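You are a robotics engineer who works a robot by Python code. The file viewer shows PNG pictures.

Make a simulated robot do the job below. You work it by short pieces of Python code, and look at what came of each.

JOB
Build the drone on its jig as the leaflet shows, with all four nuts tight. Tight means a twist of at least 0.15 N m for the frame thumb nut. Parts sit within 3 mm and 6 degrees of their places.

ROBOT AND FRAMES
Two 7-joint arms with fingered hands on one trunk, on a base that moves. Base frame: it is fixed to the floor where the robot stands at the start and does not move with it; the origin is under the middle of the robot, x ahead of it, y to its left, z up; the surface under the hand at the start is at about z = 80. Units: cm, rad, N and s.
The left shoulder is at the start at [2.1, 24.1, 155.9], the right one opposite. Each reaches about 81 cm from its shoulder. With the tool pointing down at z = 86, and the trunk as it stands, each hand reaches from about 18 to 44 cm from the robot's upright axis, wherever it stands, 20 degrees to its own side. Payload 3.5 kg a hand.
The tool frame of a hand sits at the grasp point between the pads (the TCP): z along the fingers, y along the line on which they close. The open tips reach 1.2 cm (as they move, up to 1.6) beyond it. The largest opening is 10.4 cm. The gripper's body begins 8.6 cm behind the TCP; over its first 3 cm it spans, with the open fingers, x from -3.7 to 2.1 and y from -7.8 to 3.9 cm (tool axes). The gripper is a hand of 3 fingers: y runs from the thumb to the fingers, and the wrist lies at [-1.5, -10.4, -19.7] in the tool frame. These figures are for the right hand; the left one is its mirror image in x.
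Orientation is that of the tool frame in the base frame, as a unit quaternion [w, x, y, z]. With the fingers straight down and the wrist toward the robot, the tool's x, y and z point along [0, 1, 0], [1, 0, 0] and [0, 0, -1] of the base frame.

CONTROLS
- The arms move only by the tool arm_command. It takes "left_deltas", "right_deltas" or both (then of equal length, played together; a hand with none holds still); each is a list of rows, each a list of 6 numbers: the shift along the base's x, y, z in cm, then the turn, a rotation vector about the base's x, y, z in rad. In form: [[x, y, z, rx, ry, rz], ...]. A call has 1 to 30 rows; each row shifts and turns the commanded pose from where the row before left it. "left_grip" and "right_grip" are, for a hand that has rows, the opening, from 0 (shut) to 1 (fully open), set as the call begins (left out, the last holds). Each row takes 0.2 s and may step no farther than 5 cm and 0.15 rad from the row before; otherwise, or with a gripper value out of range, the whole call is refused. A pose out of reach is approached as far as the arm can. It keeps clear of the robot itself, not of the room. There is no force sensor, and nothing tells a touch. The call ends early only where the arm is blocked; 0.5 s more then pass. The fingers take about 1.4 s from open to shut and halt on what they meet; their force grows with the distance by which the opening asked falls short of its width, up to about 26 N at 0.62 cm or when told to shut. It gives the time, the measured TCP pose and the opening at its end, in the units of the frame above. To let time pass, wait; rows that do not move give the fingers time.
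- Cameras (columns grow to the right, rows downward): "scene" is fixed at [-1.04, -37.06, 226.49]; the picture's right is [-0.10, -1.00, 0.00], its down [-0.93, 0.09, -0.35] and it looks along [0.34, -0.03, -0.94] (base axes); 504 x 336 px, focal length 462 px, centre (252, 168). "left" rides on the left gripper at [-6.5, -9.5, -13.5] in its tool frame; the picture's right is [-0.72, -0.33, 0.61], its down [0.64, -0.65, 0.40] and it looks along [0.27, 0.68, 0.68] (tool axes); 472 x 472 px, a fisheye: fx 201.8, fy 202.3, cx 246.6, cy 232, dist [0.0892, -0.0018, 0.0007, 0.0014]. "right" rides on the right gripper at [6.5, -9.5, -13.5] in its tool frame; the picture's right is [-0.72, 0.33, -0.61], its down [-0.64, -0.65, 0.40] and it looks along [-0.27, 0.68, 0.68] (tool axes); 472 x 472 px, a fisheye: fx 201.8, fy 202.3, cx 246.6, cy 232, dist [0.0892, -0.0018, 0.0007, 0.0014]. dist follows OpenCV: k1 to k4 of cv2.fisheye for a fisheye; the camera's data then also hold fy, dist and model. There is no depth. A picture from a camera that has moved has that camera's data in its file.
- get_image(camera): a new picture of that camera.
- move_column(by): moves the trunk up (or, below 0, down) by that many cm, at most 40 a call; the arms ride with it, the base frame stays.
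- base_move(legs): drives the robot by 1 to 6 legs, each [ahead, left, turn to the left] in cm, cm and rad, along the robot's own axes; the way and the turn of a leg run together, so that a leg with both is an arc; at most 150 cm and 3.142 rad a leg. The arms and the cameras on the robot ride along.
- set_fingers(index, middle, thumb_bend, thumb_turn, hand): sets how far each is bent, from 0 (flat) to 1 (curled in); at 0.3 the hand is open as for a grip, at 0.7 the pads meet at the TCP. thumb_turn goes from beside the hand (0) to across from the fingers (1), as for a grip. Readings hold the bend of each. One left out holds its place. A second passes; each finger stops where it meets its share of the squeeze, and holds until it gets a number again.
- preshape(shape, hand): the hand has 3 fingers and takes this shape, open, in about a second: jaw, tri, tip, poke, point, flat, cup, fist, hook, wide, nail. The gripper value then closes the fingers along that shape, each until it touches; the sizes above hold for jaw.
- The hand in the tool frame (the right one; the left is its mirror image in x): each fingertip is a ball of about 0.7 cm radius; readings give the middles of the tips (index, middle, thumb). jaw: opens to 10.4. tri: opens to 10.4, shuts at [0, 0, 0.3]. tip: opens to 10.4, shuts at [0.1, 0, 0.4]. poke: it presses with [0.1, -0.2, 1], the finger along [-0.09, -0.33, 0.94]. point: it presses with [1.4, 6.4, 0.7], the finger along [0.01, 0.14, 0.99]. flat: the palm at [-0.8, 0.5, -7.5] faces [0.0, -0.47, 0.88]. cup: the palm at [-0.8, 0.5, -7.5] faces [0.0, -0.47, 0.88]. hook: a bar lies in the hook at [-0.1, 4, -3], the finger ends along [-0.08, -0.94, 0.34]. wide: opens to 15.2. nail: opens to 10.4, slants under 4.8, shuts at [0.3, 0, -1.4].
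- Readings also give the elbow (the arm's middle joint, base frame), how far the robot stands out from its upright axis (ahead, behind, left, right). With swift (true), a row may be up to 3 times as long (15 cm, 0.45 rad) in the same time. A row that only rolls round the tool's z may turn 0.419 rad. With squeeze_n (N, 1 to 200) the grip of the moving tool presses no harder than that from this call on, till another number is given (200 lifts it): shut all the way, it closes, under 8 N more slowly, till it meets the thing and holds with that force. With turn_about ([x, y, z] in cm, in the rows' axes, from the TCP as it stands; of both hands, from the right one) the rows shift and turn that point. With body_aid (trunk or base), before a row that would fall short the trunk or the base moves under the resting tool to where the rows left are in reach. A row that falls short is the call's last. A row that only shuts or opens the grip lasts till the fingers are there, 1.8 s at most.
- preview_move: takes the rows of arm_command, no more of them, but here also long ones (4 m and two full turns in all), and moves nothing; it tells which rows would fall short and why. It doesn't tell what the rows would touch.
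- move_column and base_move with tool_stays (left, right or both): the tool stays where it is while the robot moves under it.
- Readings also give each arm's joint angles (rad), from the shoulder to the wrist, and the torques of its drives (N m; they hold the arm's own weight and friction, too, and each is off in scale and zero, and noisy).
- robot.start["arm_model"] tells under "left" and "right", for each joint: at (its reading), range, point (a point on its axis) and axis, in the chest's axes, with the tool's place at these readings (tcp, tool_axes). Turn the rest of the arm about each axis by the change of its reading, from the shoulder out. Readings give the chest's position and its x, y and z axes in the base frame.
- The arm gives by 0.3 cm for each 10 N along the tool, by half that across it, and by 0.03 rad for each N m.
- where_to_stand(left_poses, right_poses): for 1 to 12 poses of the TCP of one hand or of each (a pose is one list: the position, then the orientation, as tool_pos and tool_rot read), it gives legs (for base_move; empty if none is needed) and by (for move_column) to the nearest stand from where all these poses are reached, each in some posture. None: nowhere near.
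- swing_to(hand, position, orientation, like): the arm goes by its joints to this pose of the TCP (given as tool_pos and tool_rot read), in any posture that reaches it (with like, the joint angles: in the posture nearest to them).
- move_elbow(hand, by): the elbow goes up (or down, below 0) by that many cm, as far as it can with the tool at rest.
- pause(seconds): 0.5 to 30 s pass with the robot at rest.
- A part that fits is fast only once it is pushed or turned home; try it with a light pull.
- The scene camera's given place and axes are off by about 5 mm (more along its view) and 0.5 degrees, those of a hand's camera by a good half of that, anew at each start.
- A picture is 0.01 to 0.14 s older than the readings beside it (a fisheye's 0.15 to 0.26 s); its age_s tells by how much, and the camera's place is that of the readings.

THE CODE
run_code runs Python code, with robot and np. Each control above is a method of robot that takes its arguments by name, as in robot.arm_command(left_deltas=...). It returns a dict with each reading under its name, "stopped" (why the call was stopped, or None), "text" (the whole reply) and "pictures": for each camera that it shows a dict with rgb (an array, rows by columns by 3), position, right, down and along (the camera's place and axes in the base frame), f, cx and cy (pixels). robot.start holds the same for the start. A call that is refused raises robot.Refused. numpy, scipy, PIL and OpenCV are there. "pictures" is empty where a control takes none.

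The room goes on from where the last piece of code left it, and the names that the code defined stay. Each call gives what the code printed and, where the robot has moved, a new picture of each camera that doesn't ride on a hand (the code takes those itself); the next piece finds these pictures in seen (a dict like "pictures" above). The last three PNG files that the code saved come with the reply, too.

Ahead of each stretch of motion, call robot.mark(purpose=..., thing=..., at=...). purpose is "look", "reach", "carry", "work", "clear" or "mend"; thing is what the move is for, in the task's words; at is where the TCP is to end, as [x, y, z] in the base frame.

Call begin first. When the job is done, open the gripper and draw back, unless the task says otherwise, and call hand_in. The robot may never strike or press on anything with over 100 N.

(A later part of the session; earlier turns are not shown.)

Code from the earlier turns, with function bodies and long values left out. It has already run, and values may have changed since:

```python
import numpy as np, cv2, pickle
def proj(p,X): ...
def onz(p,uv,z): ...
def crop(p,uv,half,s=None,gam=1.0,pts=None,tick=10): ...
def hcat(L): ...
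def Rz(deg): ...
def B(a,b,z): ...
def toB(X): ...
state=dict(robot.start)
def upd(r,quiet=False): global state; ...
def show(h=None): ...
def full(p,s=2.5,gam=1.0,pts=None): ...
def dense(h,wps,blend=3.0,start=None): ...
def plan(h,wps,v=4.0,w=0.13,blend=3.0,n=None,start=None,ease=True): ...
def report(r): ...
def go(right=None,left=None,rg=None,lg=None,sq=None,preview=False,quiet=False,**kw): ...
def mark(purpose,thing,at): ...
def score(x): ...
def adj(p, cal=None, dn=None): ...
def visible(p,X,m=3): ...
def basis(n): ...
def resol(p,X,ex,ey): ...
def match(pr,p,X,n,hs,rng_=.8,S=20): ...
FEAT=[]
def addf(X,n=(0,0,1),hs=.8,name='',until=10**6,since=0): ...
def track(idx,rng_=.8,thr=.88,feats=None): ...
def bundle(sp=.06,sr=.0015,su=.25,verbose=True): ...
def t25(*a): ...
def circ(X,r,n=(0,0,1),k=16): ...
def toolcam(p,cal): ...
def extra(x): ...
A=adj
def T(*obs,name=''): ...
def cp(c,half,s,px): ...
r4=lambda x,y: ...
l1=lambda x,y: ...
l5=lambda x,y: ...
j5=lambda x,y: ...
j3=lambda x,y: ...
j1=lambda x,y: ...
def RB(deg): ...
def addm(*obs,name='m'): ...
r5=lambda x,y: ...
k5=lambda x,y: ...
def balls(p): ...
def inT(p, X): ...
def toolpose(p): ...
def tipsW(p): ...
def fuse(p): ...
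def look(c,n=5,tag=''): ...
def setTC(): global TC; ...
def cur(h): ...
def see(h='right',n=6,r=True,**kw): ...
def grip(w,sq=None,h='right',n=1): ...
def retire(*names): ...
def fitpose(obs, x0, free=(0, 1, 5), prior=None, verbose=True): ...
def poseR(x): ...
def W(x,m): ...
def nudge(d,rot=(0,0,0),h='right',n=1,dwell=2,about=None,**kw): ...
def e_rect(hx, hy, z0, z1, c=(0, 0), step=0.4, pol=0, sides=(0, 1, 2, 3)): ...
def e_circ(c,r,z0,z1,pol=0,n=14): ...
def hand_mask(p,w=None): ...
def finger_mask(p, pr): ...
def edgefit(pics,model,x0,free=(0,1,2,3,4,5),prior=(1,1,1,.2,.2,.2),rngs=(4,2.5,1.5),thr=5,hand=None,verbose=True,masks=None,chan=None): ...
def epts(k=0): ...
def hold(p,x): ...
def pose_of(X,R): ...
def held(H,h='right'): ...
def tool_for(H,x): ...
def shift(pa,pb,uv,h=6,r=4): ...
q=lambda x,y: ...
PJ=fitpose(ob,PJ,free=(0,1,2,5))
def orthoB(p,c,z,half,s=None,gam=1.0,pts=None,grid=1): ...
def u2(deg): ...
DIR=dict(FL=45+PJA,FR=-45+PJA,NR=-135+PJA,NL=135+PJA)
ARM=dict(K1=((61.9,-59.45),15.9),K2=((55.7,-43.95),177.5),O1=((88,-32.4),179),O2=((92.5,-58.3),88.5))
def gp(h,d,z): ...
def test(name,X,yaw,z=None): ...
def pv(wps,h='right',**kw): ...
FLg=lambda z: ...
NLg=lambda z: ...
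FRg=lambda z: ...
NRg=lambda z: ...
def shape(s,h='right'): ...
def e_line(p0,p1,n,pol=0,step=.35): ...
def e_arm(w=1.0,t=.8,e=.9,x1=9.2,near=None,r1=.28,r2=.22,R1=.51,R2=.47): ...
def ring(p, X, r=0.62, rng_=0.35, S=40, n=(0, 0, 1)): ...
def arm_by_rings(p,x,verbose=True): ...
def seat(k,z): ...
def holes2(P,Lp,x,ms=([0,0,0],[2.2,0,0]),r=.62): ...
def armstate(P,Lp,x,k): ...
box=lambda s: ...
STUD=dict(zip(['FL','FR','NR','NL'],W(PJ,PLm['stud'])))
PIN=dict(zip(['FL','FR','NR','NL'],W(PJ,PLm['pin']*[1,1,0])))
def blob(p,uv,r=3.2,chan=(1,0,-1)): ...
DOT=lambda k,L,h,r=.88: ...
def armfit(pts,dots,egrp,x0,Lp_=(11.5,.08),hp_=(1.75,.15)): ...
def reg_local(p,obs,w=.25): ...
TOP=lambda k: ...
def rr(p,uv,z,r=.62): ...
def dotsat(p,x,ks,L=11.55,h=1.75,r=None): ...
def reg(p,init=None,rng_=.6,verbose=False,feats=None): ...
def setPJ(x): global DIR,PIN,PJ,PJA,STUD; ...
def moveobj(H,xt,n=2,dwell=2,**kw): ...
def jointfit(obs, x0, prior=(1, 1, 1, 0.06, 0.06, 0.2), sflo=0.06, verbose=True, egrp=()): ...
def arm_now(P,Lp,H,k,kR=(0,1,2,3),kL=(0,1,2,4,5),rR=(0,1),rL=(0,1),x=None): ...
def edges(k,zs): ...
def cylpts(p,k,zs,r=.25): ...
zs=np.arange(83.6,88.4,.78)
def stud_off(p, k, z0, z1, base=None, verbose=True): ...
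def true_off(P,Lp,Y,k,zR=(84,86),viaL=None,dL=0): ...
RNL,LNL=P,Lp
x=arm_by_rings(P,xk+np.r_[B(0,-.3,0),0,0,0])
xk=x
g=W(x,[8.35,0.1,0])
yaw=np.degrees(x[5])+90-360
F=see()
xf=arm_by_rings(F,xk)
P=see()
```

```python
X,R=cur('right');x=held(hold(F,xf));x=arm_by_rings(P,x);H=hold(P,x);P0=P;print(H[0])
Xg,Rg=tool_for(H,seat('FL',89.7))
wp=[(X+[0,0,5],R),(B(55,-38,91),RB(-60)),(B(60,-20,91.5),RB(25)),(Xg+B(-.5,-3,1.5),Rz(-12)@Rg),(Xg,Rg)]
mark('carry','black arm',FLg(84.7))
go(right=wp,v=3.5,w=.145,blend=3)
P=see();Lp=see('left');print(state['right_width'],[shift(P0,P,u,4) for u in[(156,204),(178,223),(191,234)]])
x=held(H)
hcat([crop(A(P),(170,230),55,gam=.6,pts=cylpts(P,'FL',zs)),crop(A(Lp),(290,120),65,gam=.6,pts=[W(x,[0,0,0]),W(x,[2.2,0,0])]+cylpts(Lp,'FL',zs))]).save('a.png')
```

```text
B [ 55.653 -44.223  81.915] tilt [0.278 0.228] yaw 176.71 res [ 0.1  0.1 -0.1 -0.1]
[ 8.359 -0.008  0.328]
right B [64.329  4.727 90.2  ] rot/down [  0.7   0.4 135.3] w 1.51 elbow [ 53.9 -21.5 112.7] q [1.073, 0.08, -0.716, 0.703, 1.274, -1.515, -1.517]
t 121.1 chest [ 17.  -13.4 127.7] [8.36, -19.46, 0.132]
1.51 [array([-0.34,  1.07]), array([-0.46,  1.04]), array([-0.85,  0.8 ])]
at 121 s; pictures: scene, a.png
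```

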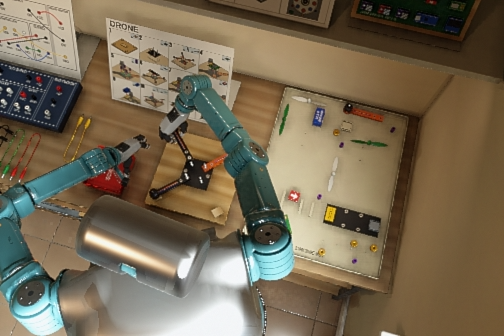

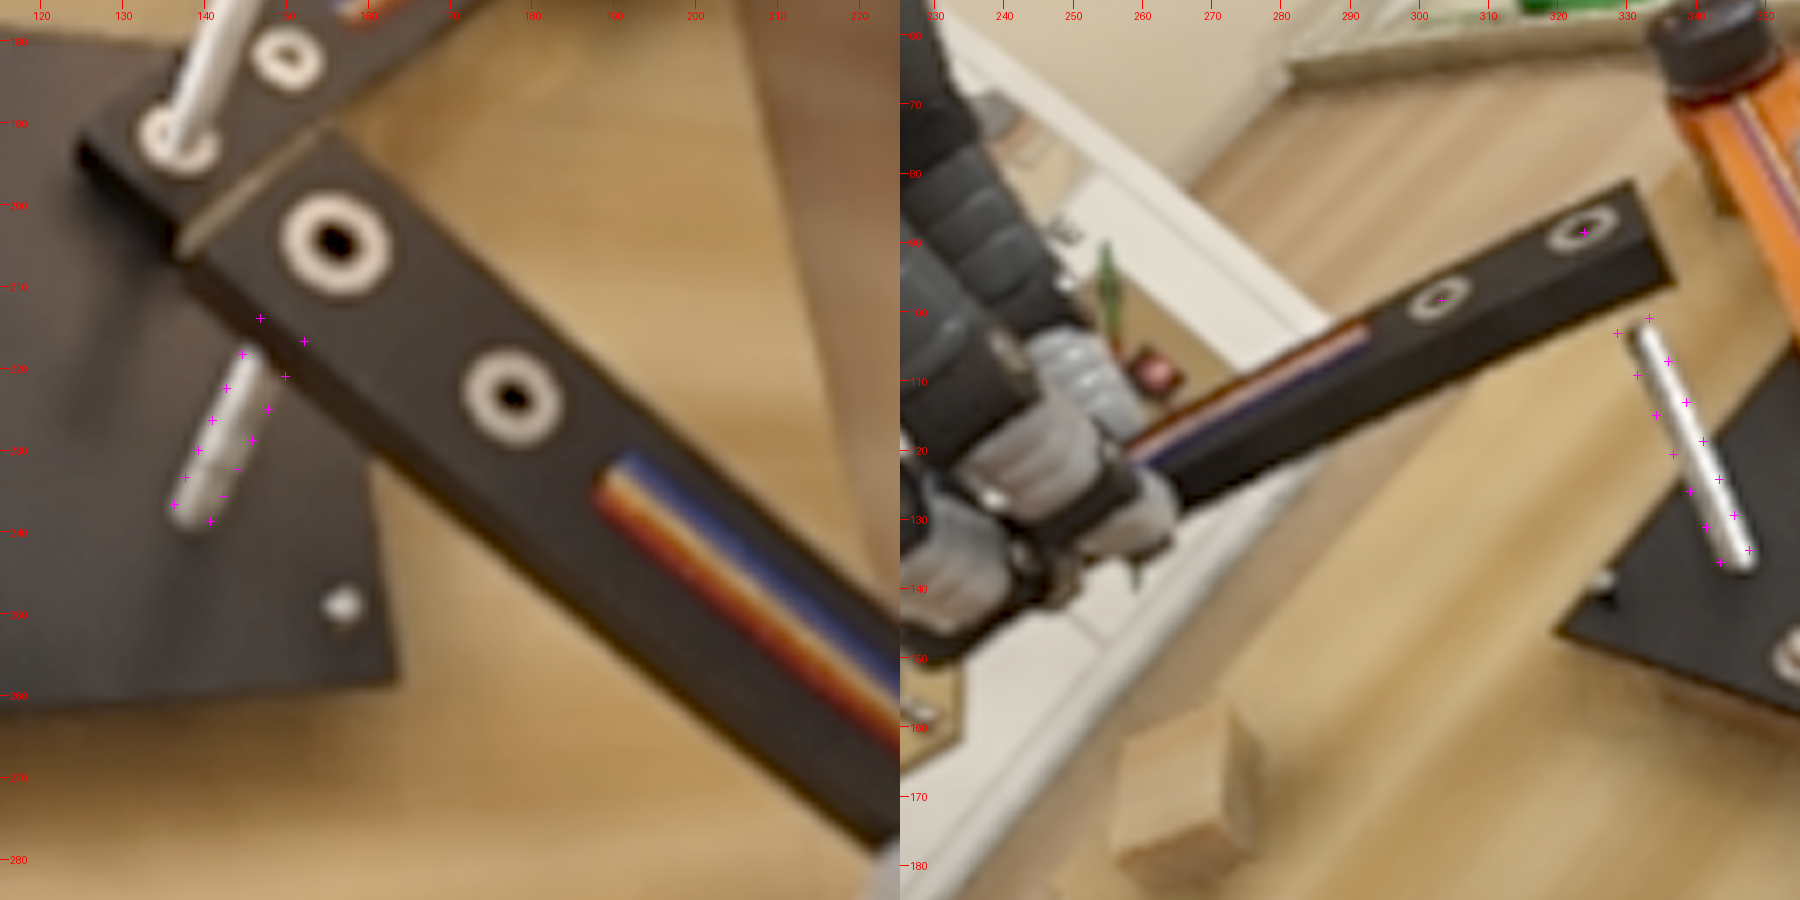

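```python
def arm_now2(P,Lp,H,k,x=None,rR=(0,1),rL=(0,1),gz=None):
    x=held(H) if x is None else x;ms=[[0,0,0],[2.2,0,0]]
    ob=[(P,ms[i],ring(P,W(x,ms[i]))) for i in rR]+[(Lp,ms[i],ring(Lp,W(x,ms[i]))) for i in rL]
    x=jointfit(ob,x,prior=(1,1,1,.02,.02,.05));print('off stud',toB(x[:3]-STUD[k]),'dir err %.1f'%((np.degrees(x[5])-DIR[k]+180)%360-180),'in tool',inT(P,x[:3]));return x
def true_off(P,Lp,Y,k,zR=(84,86),zL=(84,86),viaL=None,viaR=None):
    n1,o1,_=stud_off(P,viaR or k,*zR);n2,o2,_=stud_off(Lp,viaL or k,*zL)
    d=np.linalg.solve(np.array([n1[:2],n2[:2]]),[o1,o2]);e=Y[:2]-STUD[k][:2]-d;print('stud shift',toB(d),'hole - stud',toB(e));return np.r_[e,0],np.r_[d,0]
x=arm_now2(P,Lp,H,'FL');e,d=true_off(P,Lp,W(x,[0,0,-.8]),'FL',(84,87),(84,85.5));stud_off(Lp,'FL',86.3,88)
M=e_rect(4.2,.99,-.8,0,c=(3.3,0),sides=(1,2,3),step=.25,pol=1)
xe=edgefit([P,Lp],M+e_circ((0,0),.51,0,0,-1,16)+e_circ((2.2,0),.47,0,0,-1,16),x,rngs=(1.5,1.2),hand=P);R=poseR(xe);print(np.degrees(R[2,:2]))
print(toB(W(x,[0,0,0])),toB(cur('right')[0]))
```

```text
B [58.646 -1.059 90.033] x-axis up -0.4 y-axis up 0.2 dir 44.8 float [-0.01 -0.    0.  ] res [-0. -0.  0. -0. -0.  0.  0. -0.]
off stud [0.016 0.056 6.472] dir err 0.3 in tool [ 8.325 -0.11   0.315]
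78 FL across az 61 off -0.017 width 0.53 g 28 9
79 FL across az -131 off 0.021 width 0.49 g 14 40
stud shift [-0.027 -0.004] hole - stud [0.038 0.057]
79 FL across az -131 off 0.004 width 0.48 g 13 33
B [58.655 -1.037 89.999] tilt [0.64 1.58] yaw 44.8 n [102, 102] med 0.11
[-0.668  1.571]
[58.646 -1.059 90.033] [64.424  4.939 90.276]
at 121 s; pictures: none, as the robot has not moved
```

```python
def fit_studs(L,apply=True):
    rows=[];rhs=[]
    for p,k,z0,z1 in L:
        n,o,w=stud_off(p,k,z0,z1)
        if abs(w-.49)>.05:continue
        r=STUD[k]-PJ[:3];rows.append([n[0],n[1],n@np.cross([0,0,1],r)]);rhs.append(o)
    A_=np.vstack([rows,np.diag([.15,.15,1.])]);b=np.r_[rhs,0,0,0];s=np.linalg.lstsq(A_,b,rcond=None)[0];print('shift',toB(s[:2]),'turn %.2f'%np.degrees(s[2]),'res',(A_@s-b)[:-3].round(2))
    if apply:setPJ(PJ+[s[0],s[1],0,0,0,s[2]])
fit_studs([(RNL,'NL',84.8,88),(RNL,'NR',84,85.2),(RNL,'NR',86.6,88),(LNL,'NL',85,87.8),(LNL,'NR',84,85.5),(LNL,'FL',84,85.5),(P,'FL',84,87),(P,'NL',85,86.5),(Lp,'FL',84,85.5),(Lp,'NL',85,87.8),(Lp,'NR',84,85.5)])
print(toB(W(x,[0,0,-.8])-STUD['FL']))
full(A(P),s=2,gam=.7).save('a.png')
```

```text
70 NL across az -106 off 0.042 width 0.46 g 9 22
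70 NR across az -120 off 0.045 width 0.54 g 9 27
70 NR across az -120 off 0.016 width 0.52 g 12 26
71 NL across az -142 off 0.048 width 0.46 g 20 37
71 NR across az -151 off 0.043 width 0.47 g 19 38
71 FL across az -131 off 0.008 width 0.49 g 15 37
78 FL across az 61 off -0.017 width 0.53 g 28 9
78 NL across az 70 off -0.029 width 0.52 g 33 11
79 FL across az -131 off 0.021 width 0.49 g 14 40
79 NL across az -142 off 0.067 width 0.47 g 22 50
79 NR across az -151 off 0.055 width 0.47 g 19 43
shift [-0.052  0.004] turn 0.36 res [-0.01 -0.02  0.01  0.01 -0.    0.02  0.   -0.    0.01 -0.01 -0.02]
[0.078 0.034 5.672]
at 121 s; pictures: a.png
```

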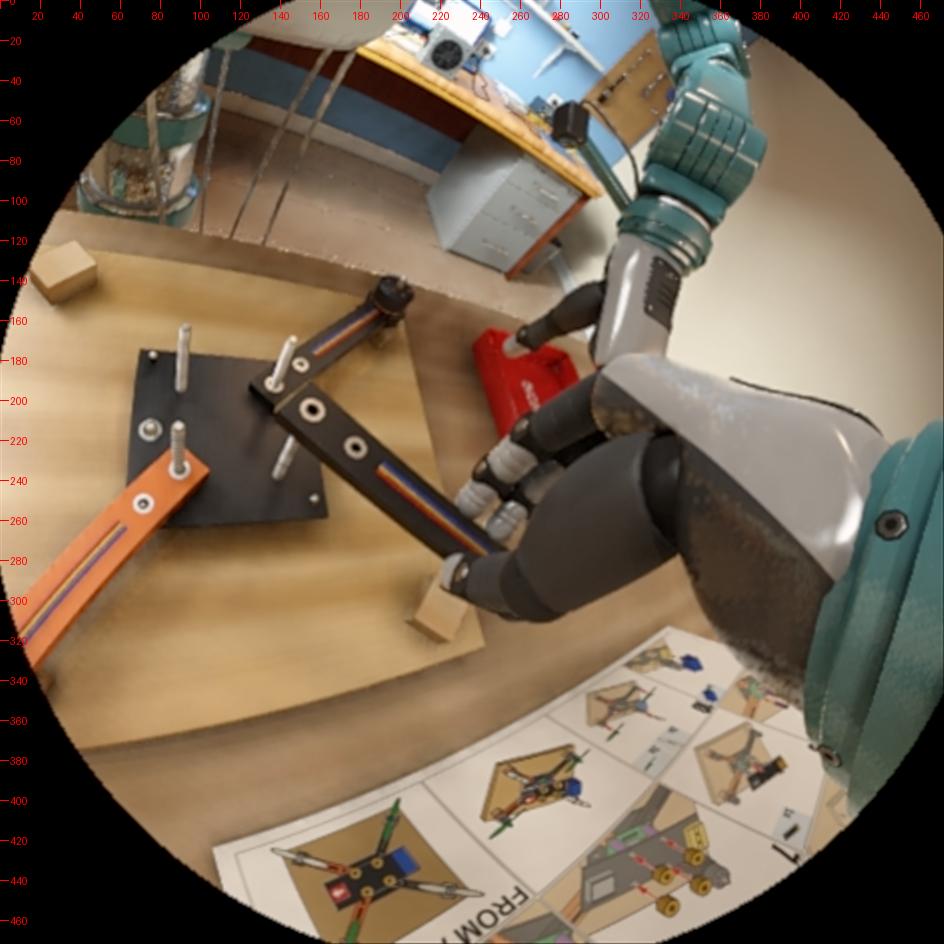

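```python
H=hold(P,x);P0=P
moveobj(H,seat('FL',89.28))
P=see();Lp=see('left');x=arm_now2(P,Lp,H,'FL');H=hold(P,x);stud_off(P,'FL',84,86.5);stud_off(Lp,'FL',84,85.5);print(toB(W(x,[0,0,-.8])-STUD['FL']),[shift(P0,P,u,4) for u in[(156,204),(178,223),(191,234)]])
```

```text
B [58.644 -1.149 89.159] x-axis up -0.2 y-axis up -0.1 dir 44.9 float [-0.05 -0.02  0.01] res [-0.  -0.   0.  -0.  -0.1  0.1  0.1 -0. ]
off stud [ 0.081 -0.053  5.598] dir err 0.0 in tool [ 8.324 -0.121  0.296]
80 FL across az 60 off -0.011 width 0.54 g 32 9
81 FL across az -131 off -0.005 width 0.50 g 13 40
[ 0.08  -0.055  4.798] [array([-0.01, -0.  ]), array([ 0., -0.]), array([ 0.01, -0.02])]
at 122 s; pictures: scene
```

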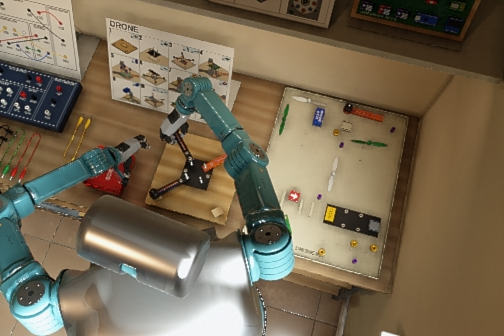

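```python
c=B(-0.08,0.055,0)
r=upd(robot.arm_command(right_deltas=[[*c[:2],0,0,0,0],[0,0,-.1,0,0,0],[0,0,-.2,0,0,0],[0,0,-.3,0,0,0],[0,0,-.3,0,0,0],[0]*6,[0]*6]))
P=see();Lp=see('left');print([shift(P0,P,u,4,8) for u in[(156,204),(178,223),(191,234)]]);x=arm_now2(P,Lp,H,'FL',rR=(1,),rL=(1,))
hcat([crop(A(P),(165,215),35,gam=.6),crop(A(Lp),(320,110),35,gam=.6)]).save('a.png')
```

```text
[None, array([0.37, 0.29]), array([0.25, 0.24])]
B [58.549 -1.131 88.225] x-axis up -0.2 y-axis up -0.1 dir 44.9 float [-0.01 -0.01 -0.  ] res [-0. -0. -0.  0.]
off stud [-0.014 -0.035  4.664] dir err 0.0 in tool [ 8.282 -0.131  0.293]
at 124 s; pictures: scene, a.png
```

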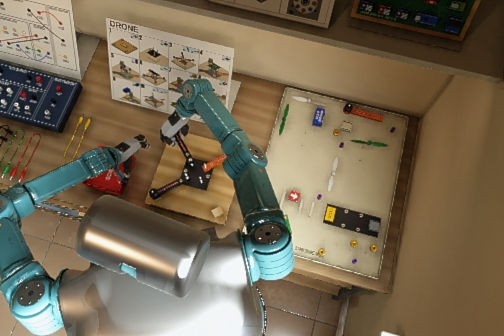

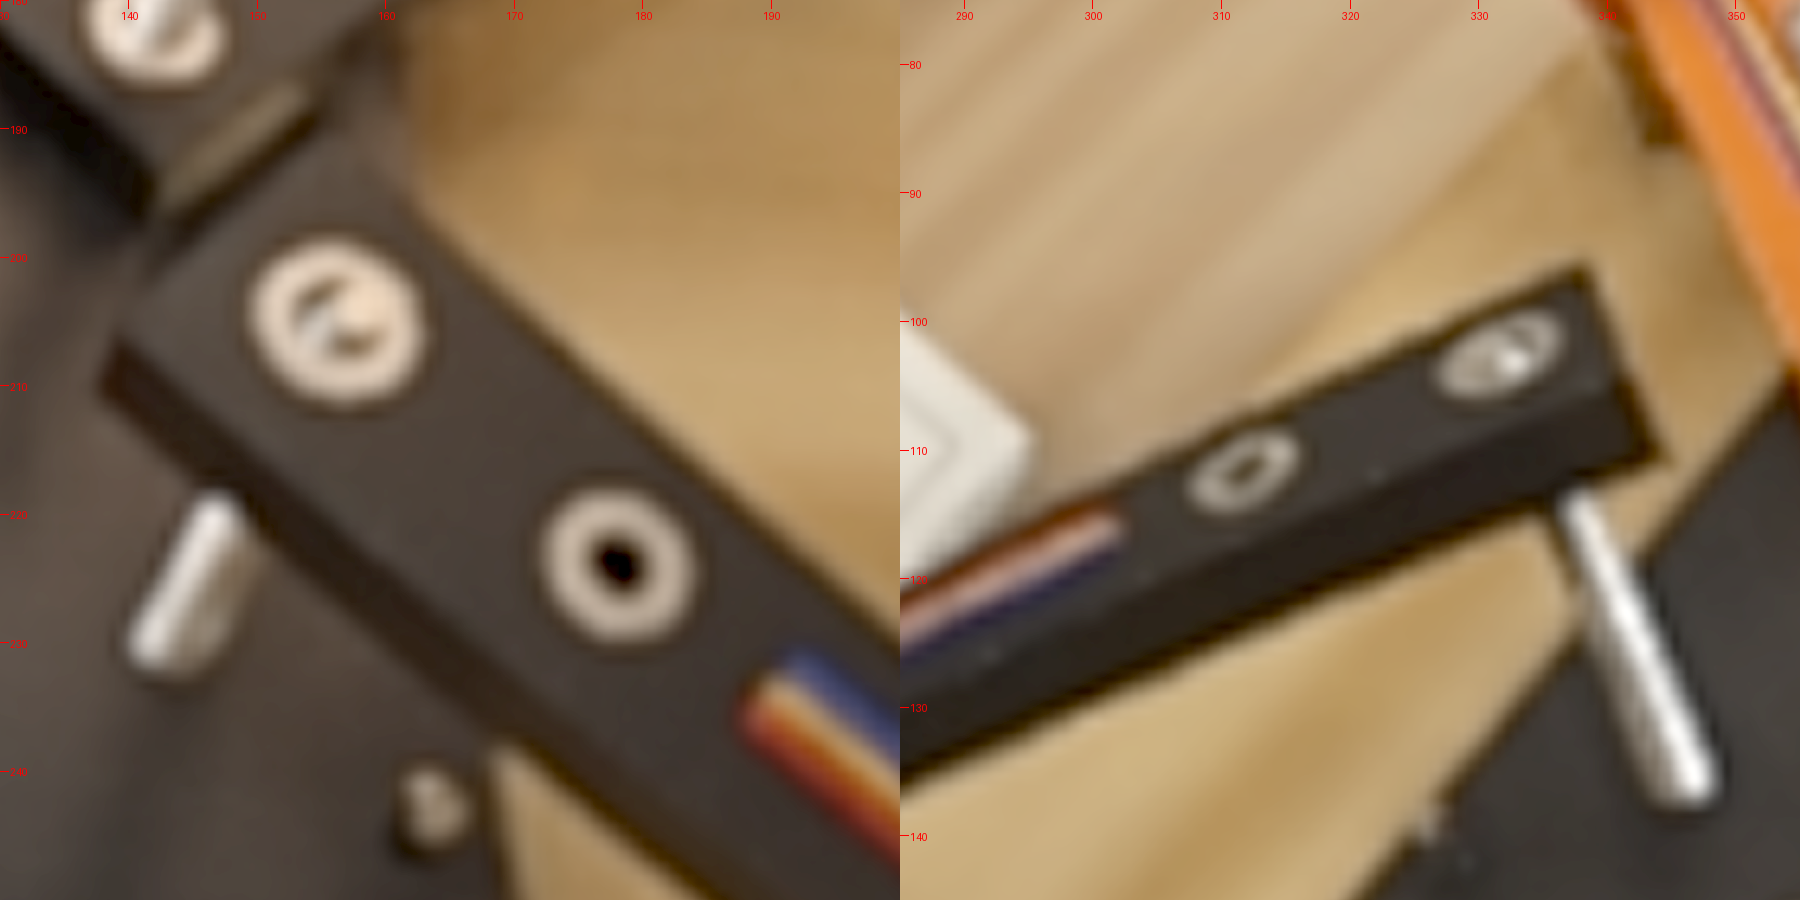

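```python
P0=P
nudge(B(0.0,0.03,-2.85),n=7)
P=see();Lp=see('left');print([shift(P0,P,u,4,8) for u in[(178,223),(191,234)]],state['right_joint angles']);x=arm_now2(P,Lp,H,'FL',rR=(1,),rL=(1,));print('pin',toB(W(x,[2.2,0,0])-PIN['FL']))
hcat([crop(A(P),(165,215),35,gam=.6),crop(A(Lp),(325,120),35,gam=.6)]).save('a.png')
```

```text
[array([-0.27, -0.16]), array([-0.05, -0.  ])] [1.087, 0.003, -0.714, 0.452, 1.26, -1.414, -1.689]
B [58.602 -1.15  85.375] x-axis up -0.3 y-axis up -0.1 dir 44.9 float [-0. -0. -0.] res [-0. -0. -0.  0.]
off stud [ 0.04  -0.054  1.813] dir err 0.0 in tool [ 8.308 -0.141  0.277]
pin [ 0.035 -0.058  1.803]
at 126 s; pictures: scene, a.png
```

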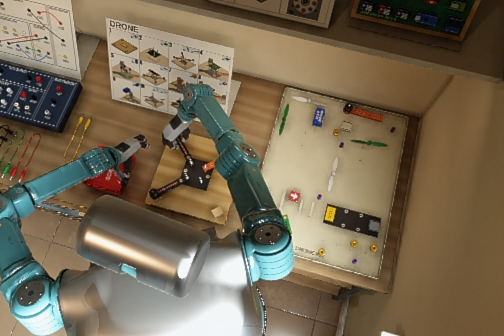

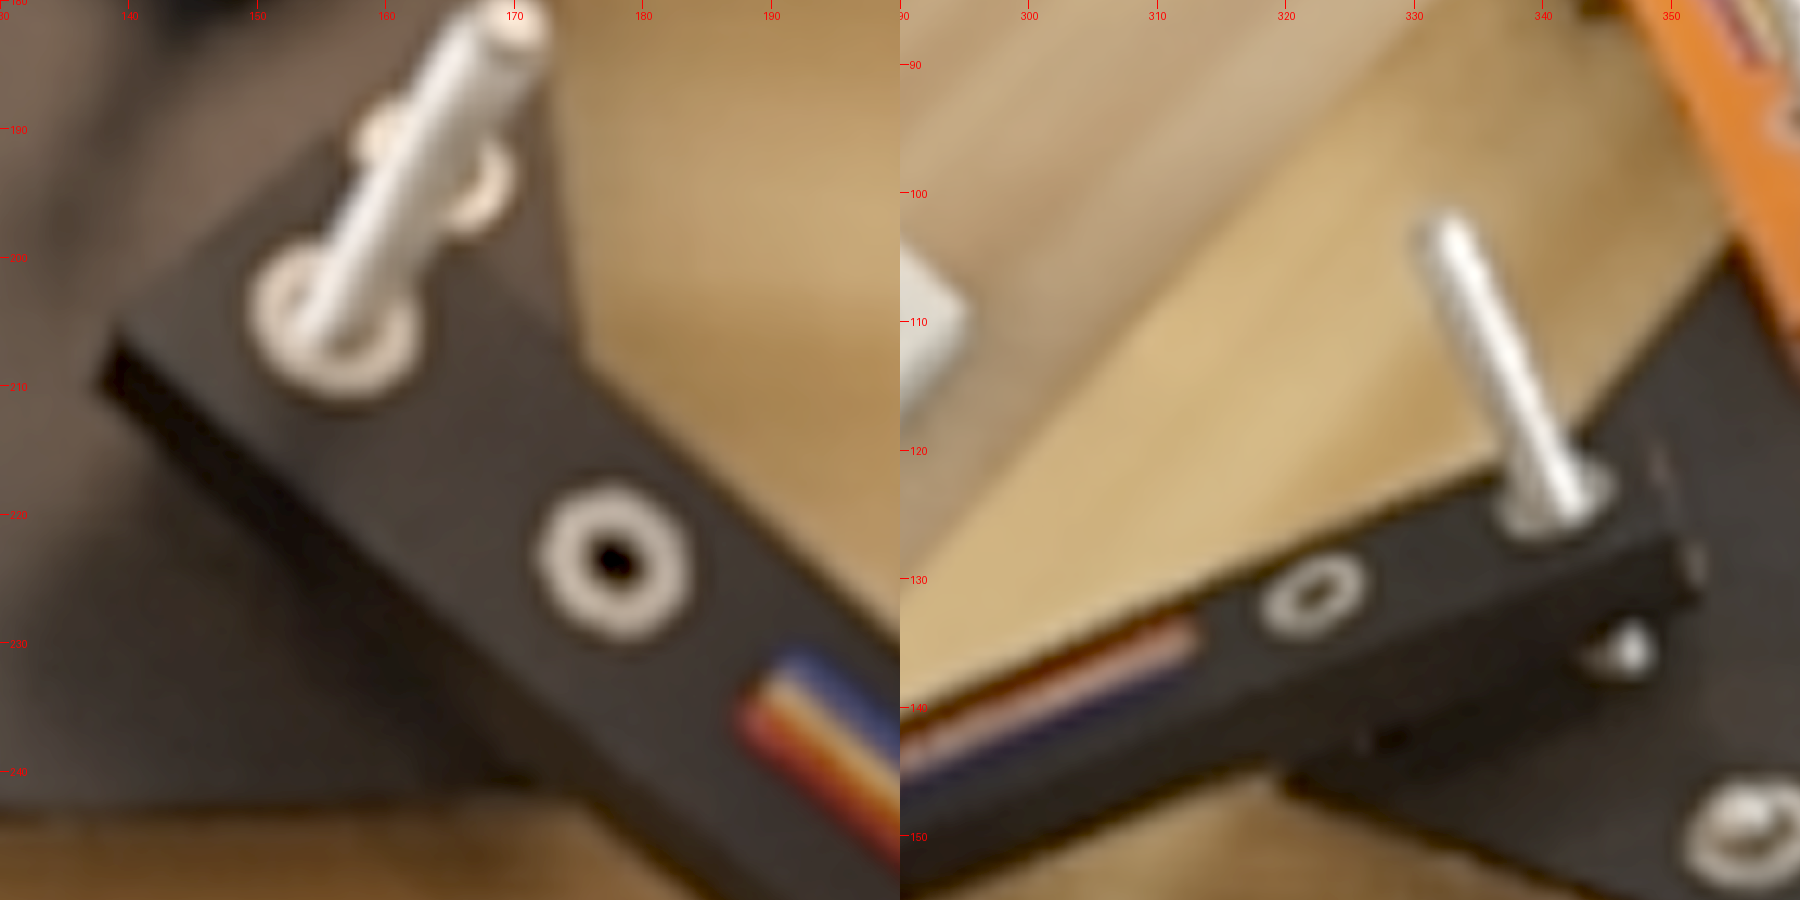

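```python
import inspect
import dis
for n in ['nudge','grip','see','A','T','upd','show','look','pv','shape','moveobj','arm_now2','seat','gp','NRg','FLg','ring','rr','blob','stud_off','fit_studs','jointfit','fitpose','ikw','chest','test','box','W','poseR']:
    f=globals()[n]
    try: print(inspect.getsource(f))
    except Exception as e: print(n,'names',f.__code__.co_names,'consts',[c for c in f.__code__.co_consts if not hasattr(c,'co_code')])
show('right');show('left')
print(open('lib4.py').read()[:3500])
```

```text
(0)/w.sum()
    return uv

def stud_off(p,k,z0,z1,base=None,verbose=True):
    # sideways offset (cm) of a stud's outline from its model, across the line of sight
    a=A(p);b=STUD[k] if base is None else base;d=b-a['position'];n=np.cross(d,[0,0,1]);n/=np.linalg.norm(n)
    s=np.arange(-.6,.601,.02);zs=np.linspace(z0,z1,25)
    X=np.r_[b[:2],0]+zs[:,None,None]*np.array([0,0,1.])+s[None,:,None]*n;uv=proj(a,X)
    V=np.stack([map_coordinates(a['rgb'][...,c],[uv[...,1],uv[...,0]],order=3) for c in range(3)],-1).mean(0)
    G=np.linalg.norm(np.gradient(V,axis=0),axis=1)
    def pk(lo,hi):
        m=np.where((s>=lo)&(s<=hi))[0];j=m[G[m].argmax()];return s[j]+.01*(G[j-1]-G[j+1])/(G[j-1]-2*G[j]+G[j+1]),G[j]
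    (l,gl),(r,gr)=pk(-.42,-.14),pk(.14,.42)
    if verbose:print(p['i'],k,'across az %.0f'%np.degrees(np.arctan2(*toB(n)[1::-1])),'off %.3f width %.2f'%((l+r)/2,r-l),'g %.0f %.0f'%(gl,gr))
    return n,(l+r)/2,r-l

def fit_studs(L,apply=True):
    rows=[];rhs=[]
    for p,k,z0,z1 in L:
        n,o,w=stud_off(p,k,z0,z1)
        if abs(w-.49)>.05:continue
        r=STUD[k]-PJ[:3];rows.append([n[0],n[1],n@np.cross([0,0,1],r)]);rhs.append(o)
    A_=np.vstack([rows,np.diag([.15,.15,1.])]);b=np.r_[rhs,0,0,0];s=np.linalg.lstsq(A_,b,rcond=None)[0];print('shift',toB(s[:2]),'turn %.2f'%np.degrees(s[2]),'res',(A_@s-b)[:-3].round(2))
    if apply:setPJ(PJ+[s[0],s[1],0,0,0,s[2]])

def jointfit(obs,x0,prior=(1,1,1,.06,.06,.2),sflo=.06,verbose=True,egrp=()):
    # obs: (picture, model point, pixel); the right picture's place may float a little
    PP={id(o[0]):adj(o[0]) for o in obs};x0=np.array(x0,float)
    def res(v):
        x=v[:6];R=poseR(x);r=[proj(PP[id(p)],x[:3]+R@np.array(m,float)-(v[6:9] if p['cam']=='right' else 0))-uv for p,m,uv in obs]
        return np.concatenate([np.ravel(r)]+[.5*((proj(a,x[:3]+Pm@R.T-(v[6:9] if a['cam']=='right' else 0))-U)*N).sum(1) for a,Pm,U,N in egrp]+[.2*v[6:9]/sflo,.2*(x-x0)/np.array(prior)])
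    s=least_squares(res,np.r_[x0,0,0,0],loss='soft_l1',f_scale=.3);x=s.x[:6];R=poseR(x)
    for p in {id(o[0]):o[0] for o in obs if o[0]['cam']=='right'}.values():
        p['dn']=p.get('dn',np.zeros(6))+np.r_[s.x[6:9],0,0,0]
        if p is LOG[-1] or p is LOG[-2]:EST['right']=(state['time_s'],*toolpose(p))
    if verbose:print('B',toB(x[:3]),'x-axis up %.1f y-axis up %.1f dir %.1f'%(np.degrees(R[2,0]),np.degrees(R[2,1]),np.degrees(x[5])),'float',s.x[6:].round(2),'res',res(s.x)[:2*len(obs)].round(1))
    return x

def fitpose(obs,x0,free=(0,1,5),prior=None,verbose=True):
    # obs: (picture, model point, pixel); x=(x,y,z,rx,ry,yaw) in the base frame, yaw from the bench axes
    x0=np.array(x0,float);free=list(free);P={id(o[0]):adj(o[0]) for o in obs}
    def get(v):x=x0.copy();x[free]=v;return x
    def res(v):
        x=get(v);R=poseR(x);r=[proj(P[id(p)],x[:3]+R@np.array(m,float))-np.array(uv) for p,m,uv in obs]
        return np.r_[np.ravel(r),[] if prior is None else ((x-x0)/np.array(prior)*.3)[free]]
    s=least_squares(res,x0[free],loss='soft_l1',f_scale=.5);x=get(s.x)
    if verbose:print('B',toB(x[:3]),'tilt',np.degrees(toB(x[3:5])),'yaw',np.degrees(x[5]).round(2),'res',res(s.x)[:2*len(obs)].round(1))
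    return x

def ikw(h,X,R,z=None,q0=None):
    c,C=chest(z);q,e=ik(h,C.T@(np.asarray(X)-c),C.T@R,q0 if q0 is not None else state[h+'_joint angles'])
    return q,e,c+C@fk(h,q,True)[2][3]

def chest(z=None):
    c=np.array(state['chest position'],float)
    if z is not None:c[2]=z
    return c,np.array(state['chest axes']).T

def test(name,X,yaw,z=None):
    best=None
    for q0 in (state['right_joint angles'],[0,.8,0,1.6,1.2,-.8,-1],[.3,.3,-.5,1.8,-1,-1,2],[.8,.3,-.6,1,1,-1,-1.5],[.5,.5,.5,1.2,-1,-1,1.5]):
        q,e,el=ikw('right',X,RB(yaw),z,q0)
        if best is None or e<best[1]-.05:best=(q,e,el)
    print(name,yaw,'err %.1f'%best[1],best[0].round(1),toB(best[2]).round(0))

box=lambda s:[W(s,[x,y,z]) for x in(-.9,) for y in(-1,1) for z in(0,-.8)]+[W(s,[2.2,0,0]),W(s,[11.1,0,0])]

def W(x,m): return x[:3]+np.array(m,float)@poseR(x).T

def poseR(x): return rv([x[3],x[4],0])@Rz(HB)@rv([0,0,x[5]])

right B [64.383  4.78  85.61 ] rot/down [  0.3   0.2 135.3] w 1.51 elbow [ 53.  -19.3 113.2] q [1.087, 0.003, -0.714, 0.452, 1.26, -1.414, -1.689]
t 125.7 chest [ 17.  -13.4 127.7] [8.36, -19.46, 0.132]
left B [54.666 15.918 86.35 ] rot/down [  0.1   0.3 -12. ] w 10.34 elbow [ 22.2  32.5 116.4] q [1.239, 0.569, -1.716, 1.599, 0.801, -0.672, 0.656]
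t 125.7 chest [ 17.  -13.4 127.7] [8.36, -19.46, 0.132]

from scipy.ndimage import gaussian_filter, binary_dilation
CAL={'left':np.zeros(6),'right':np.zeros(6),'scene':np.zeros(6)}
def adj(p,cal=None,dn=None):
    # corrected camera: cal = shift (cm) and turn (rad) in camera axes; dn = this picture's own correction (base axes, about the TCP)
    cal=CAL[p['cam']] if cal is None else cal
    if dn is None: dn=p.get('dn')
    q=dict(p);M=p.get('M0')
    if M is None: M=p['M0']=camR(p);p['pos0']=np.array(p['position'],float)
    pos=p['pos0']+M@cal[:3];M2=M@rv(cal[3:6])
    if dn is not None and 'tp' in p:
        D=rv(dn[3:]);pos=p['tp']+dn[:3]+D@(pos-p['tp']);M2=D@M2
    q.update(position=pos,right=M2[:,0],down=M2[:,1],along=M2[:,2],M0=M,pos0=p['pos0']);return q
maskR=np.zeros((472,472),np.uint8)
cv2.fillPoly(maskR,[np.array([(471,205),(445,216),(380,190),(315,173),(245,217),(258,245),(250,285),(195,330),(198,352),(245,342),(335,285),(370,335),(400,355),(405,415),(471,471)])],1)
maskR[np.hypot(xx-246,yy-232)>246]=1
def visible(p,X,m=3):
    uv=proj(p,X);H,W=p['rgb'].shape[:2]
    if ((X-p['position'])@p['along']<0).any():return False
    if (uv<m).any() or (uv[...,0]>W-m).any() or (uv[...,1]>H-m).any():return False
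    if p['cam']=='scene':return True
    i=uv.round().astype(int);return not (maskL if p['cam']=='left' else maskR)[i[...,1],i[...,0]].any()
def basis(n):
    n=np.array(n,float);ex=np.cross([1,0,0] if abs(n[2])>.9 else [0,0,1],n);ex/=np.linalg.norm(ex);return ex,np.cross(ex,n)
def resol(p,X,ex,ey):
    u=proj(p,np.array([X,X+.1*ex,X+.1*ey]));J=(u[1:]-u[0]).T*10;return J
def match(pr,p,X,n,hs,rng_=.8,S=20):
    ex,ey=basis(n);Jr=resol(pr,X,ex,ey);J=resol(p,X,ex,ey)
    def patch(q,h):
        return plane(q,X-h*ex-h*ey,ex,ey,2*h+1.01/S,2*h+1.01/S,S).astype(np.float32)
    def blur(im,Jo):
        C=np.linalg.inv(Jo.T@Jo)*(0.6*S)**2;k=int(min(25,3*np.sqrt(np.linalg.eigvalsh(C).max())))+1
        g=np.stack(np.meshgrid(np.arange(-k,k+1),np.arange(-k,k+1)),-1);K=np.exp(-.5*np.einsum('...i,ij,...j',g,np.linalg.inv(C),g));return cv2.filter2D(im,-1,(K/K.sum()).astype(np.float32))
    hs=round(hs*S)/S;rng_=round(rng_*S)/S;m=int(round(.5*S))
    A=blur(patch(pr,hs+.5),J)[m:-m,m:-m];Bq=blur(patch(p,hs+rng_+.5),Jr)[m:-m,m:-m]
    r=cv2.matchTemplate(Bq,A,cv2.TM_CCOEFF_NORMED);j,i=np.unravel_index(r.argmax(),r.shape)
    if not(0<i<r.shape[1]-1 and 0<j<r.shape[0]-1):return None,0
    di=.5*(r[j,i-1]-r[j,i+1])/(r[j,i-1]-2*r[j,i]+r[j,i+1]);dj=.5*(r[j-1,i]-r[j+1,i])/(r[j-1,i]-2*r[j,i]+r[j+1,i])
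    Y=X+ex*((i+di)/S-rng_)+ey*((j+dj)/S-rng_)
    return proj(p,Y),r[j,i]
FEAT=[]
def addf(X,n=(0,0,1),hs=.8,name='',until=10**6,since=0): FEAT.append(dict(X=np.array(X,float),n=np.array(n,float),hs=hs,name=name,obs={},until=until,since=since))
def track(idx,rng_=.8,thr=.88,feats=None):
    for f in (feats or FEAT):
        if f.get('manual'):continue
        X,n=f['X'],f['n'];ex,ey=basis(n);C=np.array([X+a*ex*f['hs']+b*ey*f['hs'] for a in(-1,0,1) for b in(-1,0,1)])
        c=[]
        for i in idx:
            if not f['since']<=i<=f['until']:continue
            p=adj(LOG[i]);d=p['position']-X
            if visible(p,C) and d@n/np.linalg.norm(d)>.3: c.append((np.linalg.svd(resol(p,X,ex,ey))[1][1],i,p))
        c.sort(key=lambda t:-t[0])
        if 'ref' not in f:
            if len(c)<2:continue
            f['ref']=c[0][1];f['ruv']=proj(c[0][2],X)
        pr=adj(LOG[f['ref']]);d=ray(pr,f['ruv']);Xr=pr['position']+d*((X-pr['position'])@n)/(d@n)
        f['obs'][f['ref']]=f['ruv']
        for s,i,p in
at 126 s; pictures: none, as the robot has not moved
```

```python
print(ARM); print([ (f['name'],toB(f['X']).round(0).tolist()) for f in FEAT if f['until']>1e5][:80])
```

```text
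{'K1': ((61.9, -59.45), 15.9), 'K2': ((55.75, -44.0), 177.2), 'O1': ((88, -32.4), 179), 'O2': ((92.5, -58.3), 88.5)}
[('leaf', [90.0, 31.0, 105.0]), ('leaf', [89.0, 31.0, 102.0]), ('leaf', [87.0, 32.0, 99.0]), ('leaf', [84.0, 32.0, 95.0]), ('leaf', [82.0, 32.0, 91.0]), ('leaf', [80.0, 32.0, 87.0]), ('leaf', [78.0, 32.0, 84.0]), ('leaf', [90.0, 27.0, 105.0]), ('leaf', [88.0, 27.0, 102.0]), ('leaf', [86.0, 27.0, 99.0]), ('leaf', [84.0, 27.0, 95.0]), ('leaf', [82.0, 27.0, 91.0]), ('leaf', [80.0, 27.0, 87.0]), ('leaf', [78.0, 27.0, 84.0]), ('leaf', [88.0, 22.0, 102.0]), ('leaf', [86.0, 22.0, 99.0]), ('leaf', [84.0, 22.0, 95.0]), ('leaf', [82.0, 22.0, 91.0]), ('leaf', [80.0, 22.0, 87.0]), ('leaf', [78.0, 22.0, 84.0]), ('leaf', [88.0, 18.0, 102.0]), ('leaf', [86.0, 18.0, 99.0]), ('leaf', [84.0, 18.0, 95.0]), ('leaf', [82.0, 18.0, 91.0]), ('leaf', [80.0, 18.0, 87.0]), ('leaf', [78.0, 18.0, 84.0]), ('leaf', [88.0, 13.0, 102.0]), ('leaf', [86.0, 13.0, 99.0]), ('leaf', [84.0, 13.0, 95.0]), ('leaf', [82.0, 13.0, 91.0]), ('leaf', [80.0, 13.0, 88.0]), ('leaf', [78.0, 13.0, 84.0]), ('leaf', [88.0, 9.0, 102.0]), ('leaf', [86.0, 9.0, 99.0]), ('leaf', [84.0, 9.0, 95.0]), ('leaf', [82.0, 9.0, 91.0]), ('leaf', [80.0, 9.0, 88.0]), ('leaf', [78.0, 9.0, 84.0]), ('leaf', [88.0, 4.0, 102.0]), ('leaf', [86.0, 4.0, 99.0]), ('leaf', [84.0, 4.0, 95.0]), ('leaf', [82.0, 4.0, 91.0]), ('leaf', [80.0, 4.0, 88.0]), ('leaf', [78.0, 4.0, 84.0]), ('leaf', [88.0, -0.0, 102.0]), ('leaf', [86.0, -0.0, 99.0]), ('leaf', [84.0, -0.0, 95.0]), ('leaf', [82.0, -0.0, 91.0]), ('leaf', [80.0, -0.0, 88.0]), ('leaf', [78.0, -0.0, 84.0]), ('leaf', [88.0, -4.0, 102.0]), ('leaf', [86.0, -4.0, 99.0]), ('leaf', [84.0, -4.0, 95.0]), ('leaf', [82.0, -4.0, 91.0]), ('leaf', [79.0, -4.0, 87.0]), ('leaf', [77.0, -4.0, 84.0]), ('fc',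 [58.0, -36.0, 82.0]), ('tp', [57.0, -53.0, 81.0]), ('tp', [57.0, -58.0, 81.0]), ('pdb', [50.0, -35.0, 80.0]), ('yel', [55.0, -48.0, 82.0]), ('speck', [76.0, -55.0, 80.0]), ('speck', [81.0, -34.0, 81.0]), ('pg', [84.0, -26.0, 80.0]), ('pg', [83.0, -57.0, 80.0]), ('tp', [52.0, -53.0, 81.0]), ('tp', [52.0, -58.0, 82.0]), ('pdb', [48.0, -31.0, 80.0]), ('pdb', [44.0, -33.0, 80.0]), ('pdb', [46.0, -37.0, 80.0]), ('speck', [46.0, -48.0, 80.0]), ('speck', [46.0, -53.0, 80.0]), ('scrap', [52.0, 25.0, 80.0]), ('scrap', [48.0, 26.0, 80.0]), ('pin', [54.0, 3.0, 88.0]), ('pin', [50.0, 6.0, 96.0]), ('yl', [65.0, 40.0, 81.0]), ('bat', [86.0, -37.0, 84.0]), ('bat', [88.0, -38.0, 84.0]), ('pg1', [89.0, -26.0, 81.0])]
at 126 s; pictures: none, as the robot has not moved
```

```python
mark('carry','black arm onto the front-left stud and pin',cur('right')[0]+B(-0.03,0.05,-1.08))
nudge(B(-0.03,0.05,-1.08),n=3)
P=see();Lp=see('left');x=arm_now2(P,Lp,H,'FL',rR=(1,),rL=(1,))
show('right')
hcat([crop(A(P),proj(A(P),STUD['FL']+[0,0,1]),45,gam=.7,s=7),crop(A(Lp),proj(A(Lp),STUD['FL']+[0,0,1]),60,gam=.7,s=5.25)]).save('a.png')
```

```text
B [58.55  -1.022 84.545] x-axis up -0.2 y-axis up -0.0 dir 44.9 float [0. 0. 0.] res [0. 0. 0. 0.]
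off stud [-0.013  0.074  0.984] dir err -0.0 in tool [ 8.323 -0.181  0.245]
right B [64.289  4.969 84.9  ] rot/down [  0.2   0.  135.3] w 1.53 elbow [ 52.3 -18.2 114.4] q [1.129, -0.049, -0.705, 0.291, 1.264, -1.375, -1.778]
t 126.8 chest [ 17.  -13.4 127.7] [8.36, -19.46, 0.132]
at 127 s; pictures: scene, a.png
```

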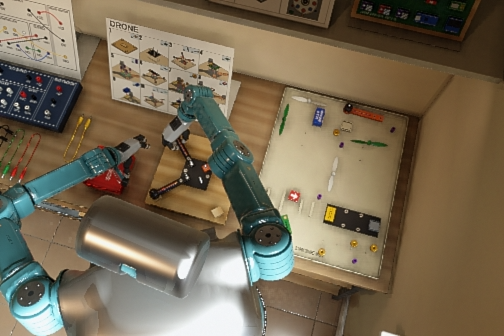

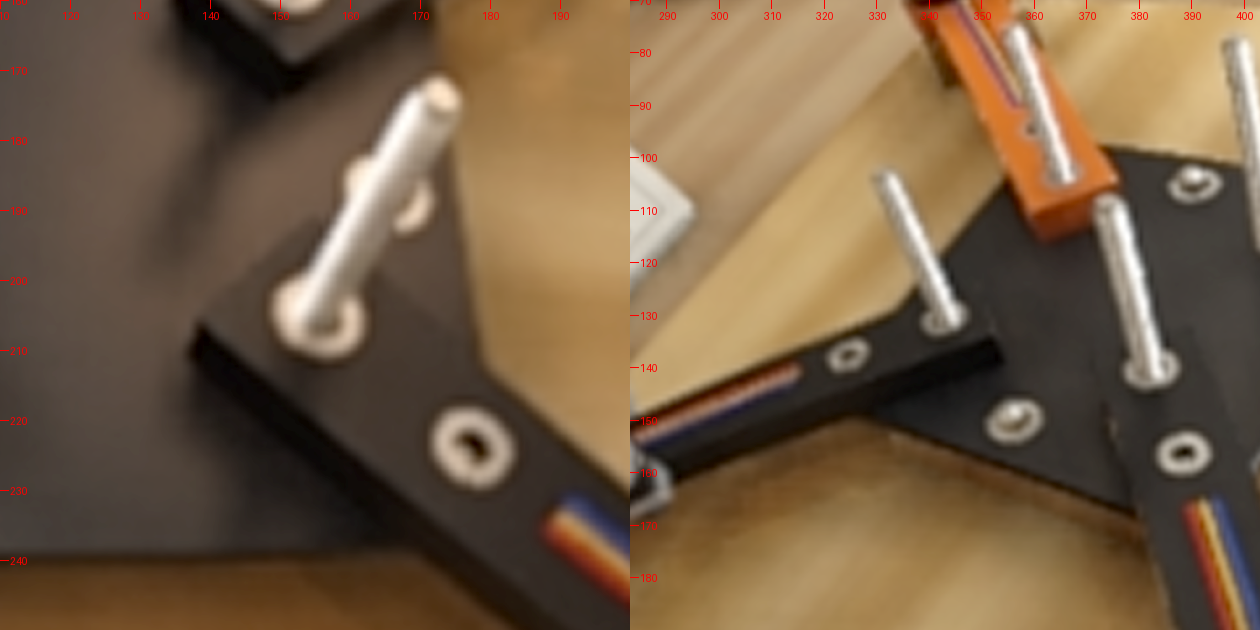

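```python
nudge(B(0.0,-0.04,-0.22),n=1)
P=see();Lp=see('left');x=arm_now2(P,Lp,H,'FL',rR=(1,),rL=(1,))
show('right')
u=ring(Lp,W(seat('NL',84.4),[2.2,0,0]));print('NL pin ring',toB(onz(A(Lp),u,84.4)-PIN['NL']))
u=ring(Lp,W(seat('FL',84.4),[2.2,0,0]));print('FL pin ring',toB(onz(A(Lp),u,84.4)-PIN['FL']))
u=ring(P,W(seat('FL',84.4),[2.2,0,0]));print('FL pin ring R',toB(onz(A(P),u,84.4)-PIN['FL']))
```

```text
B [58.573 -1.033 84.549] x-axis up -0.1 y-axis up 0.0 dir 44.9 float [-0.02 -0.01 -0.  ] res [-0. -0. -0.  0.]
off stud [0.011 0.063 0.988] dir err 0.0 in tool [ 8.341 -0.185  0.131]
right B [64.297  5.004 84.72 ] rot/down [  0.2   0.  135.3] w 1.57 elbow [ 52.3 -17.3 114.8] q [1.147, -0.065, -0.702, 0.239, 1.269, -1.365, -1.808]
t 127.5 chest [ 17.2 -13.4 127.7] [8.36, -19.46, 0.132]
NL pin ring [ 0.074 -0.129  0.839]
FL pin ring [ 0.16  -0.049  0.839]
FL pin ring R [-0.066  0.13   0.839]
at 128 s; pictures: scene
```

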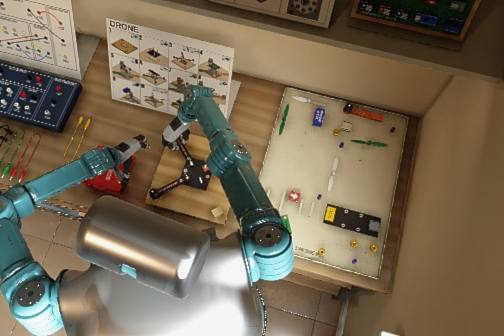

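```python
for k in ('NL','FR','FL'):
    for m in ([0,0,0],[2.2,0,0]):
        Y=W(seat(k,84.5),m)
        try:
            u1=ring(P,Y);s1=ring.score;u2_=ring(Lp,Y);s2=ring.score
            X=T((P,u1),(Lp,u2_),name=f'{k} {m[0]} sc {s1:.2f} {s2:.2f}');print('   off',toB(X-W(seat(k,PJ[2]),m)))
        except Exception as e: print(k,e)
for s in (1,-1):
    for d in(4.0,):
        pass
print(P['dn'],Lp['dn'])
hcat([full(A(P),1.5,.7),full(A(Lp),1.5,.7)]).save('a.png')
a=A(Lp);crop(a,proj(a,PJ[:3]+B(2,2,0.5)),40,gam=.5,s=11,pts=[W(seat(k,PJ[2]),[xx_,yy_,zz_]) for k in('FL','NL') for xx_ in(-.9,2.2) for yy_ in(-1,1) for zz_ in(0,.8)]).save('b.png')
```

```text
NL 0 sc 0.60 0.72 [53.676 -1.173 84.79 ] [[-0.0, -0.0], [-0.0, 0.0]]
   off [-0.086 -0.088  1.229]
NL 2.2 sc 0.95 0.95 [52.195  0.477 84.562] [[-0.1, -0.1], [-0.1, 0.1]]
   off [-0.016  0.003  1.001]
FR 0 sc 0.52 0.88 [58.518 -5.977 84.636] [[-1.0, -0.9], [-0.6, 0.5]]
   off [-0.033 -0.081  1.075]
FR 2.2 sc 0.75 0.74 [59.922 -7.588 84.398] [[-1.7, -1.5], [-0.8, 0.8]]
   off [-0.182 -0.133  0.837]
FL 0 sc 0.67 0.83 [58.405 -1.152 84.827] [[0.3, 0.2], [0.2, -0.1]]
   off [-0.158 -0.056  1.266]
FL 2.2 sc 0.96 0.95 [60.134  0.517 84.55 ] [[-0.0, -0.0], [-0.0, 0.0]]
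   off [0.012 0.061 0.989]
[-0.    -0.008  0.044  0.    -0.001 -0.   ] [ 0.008  0.066 -0.061 -0.     0.001  0.001]
at 128 s; pictures: a.png, b.png
```

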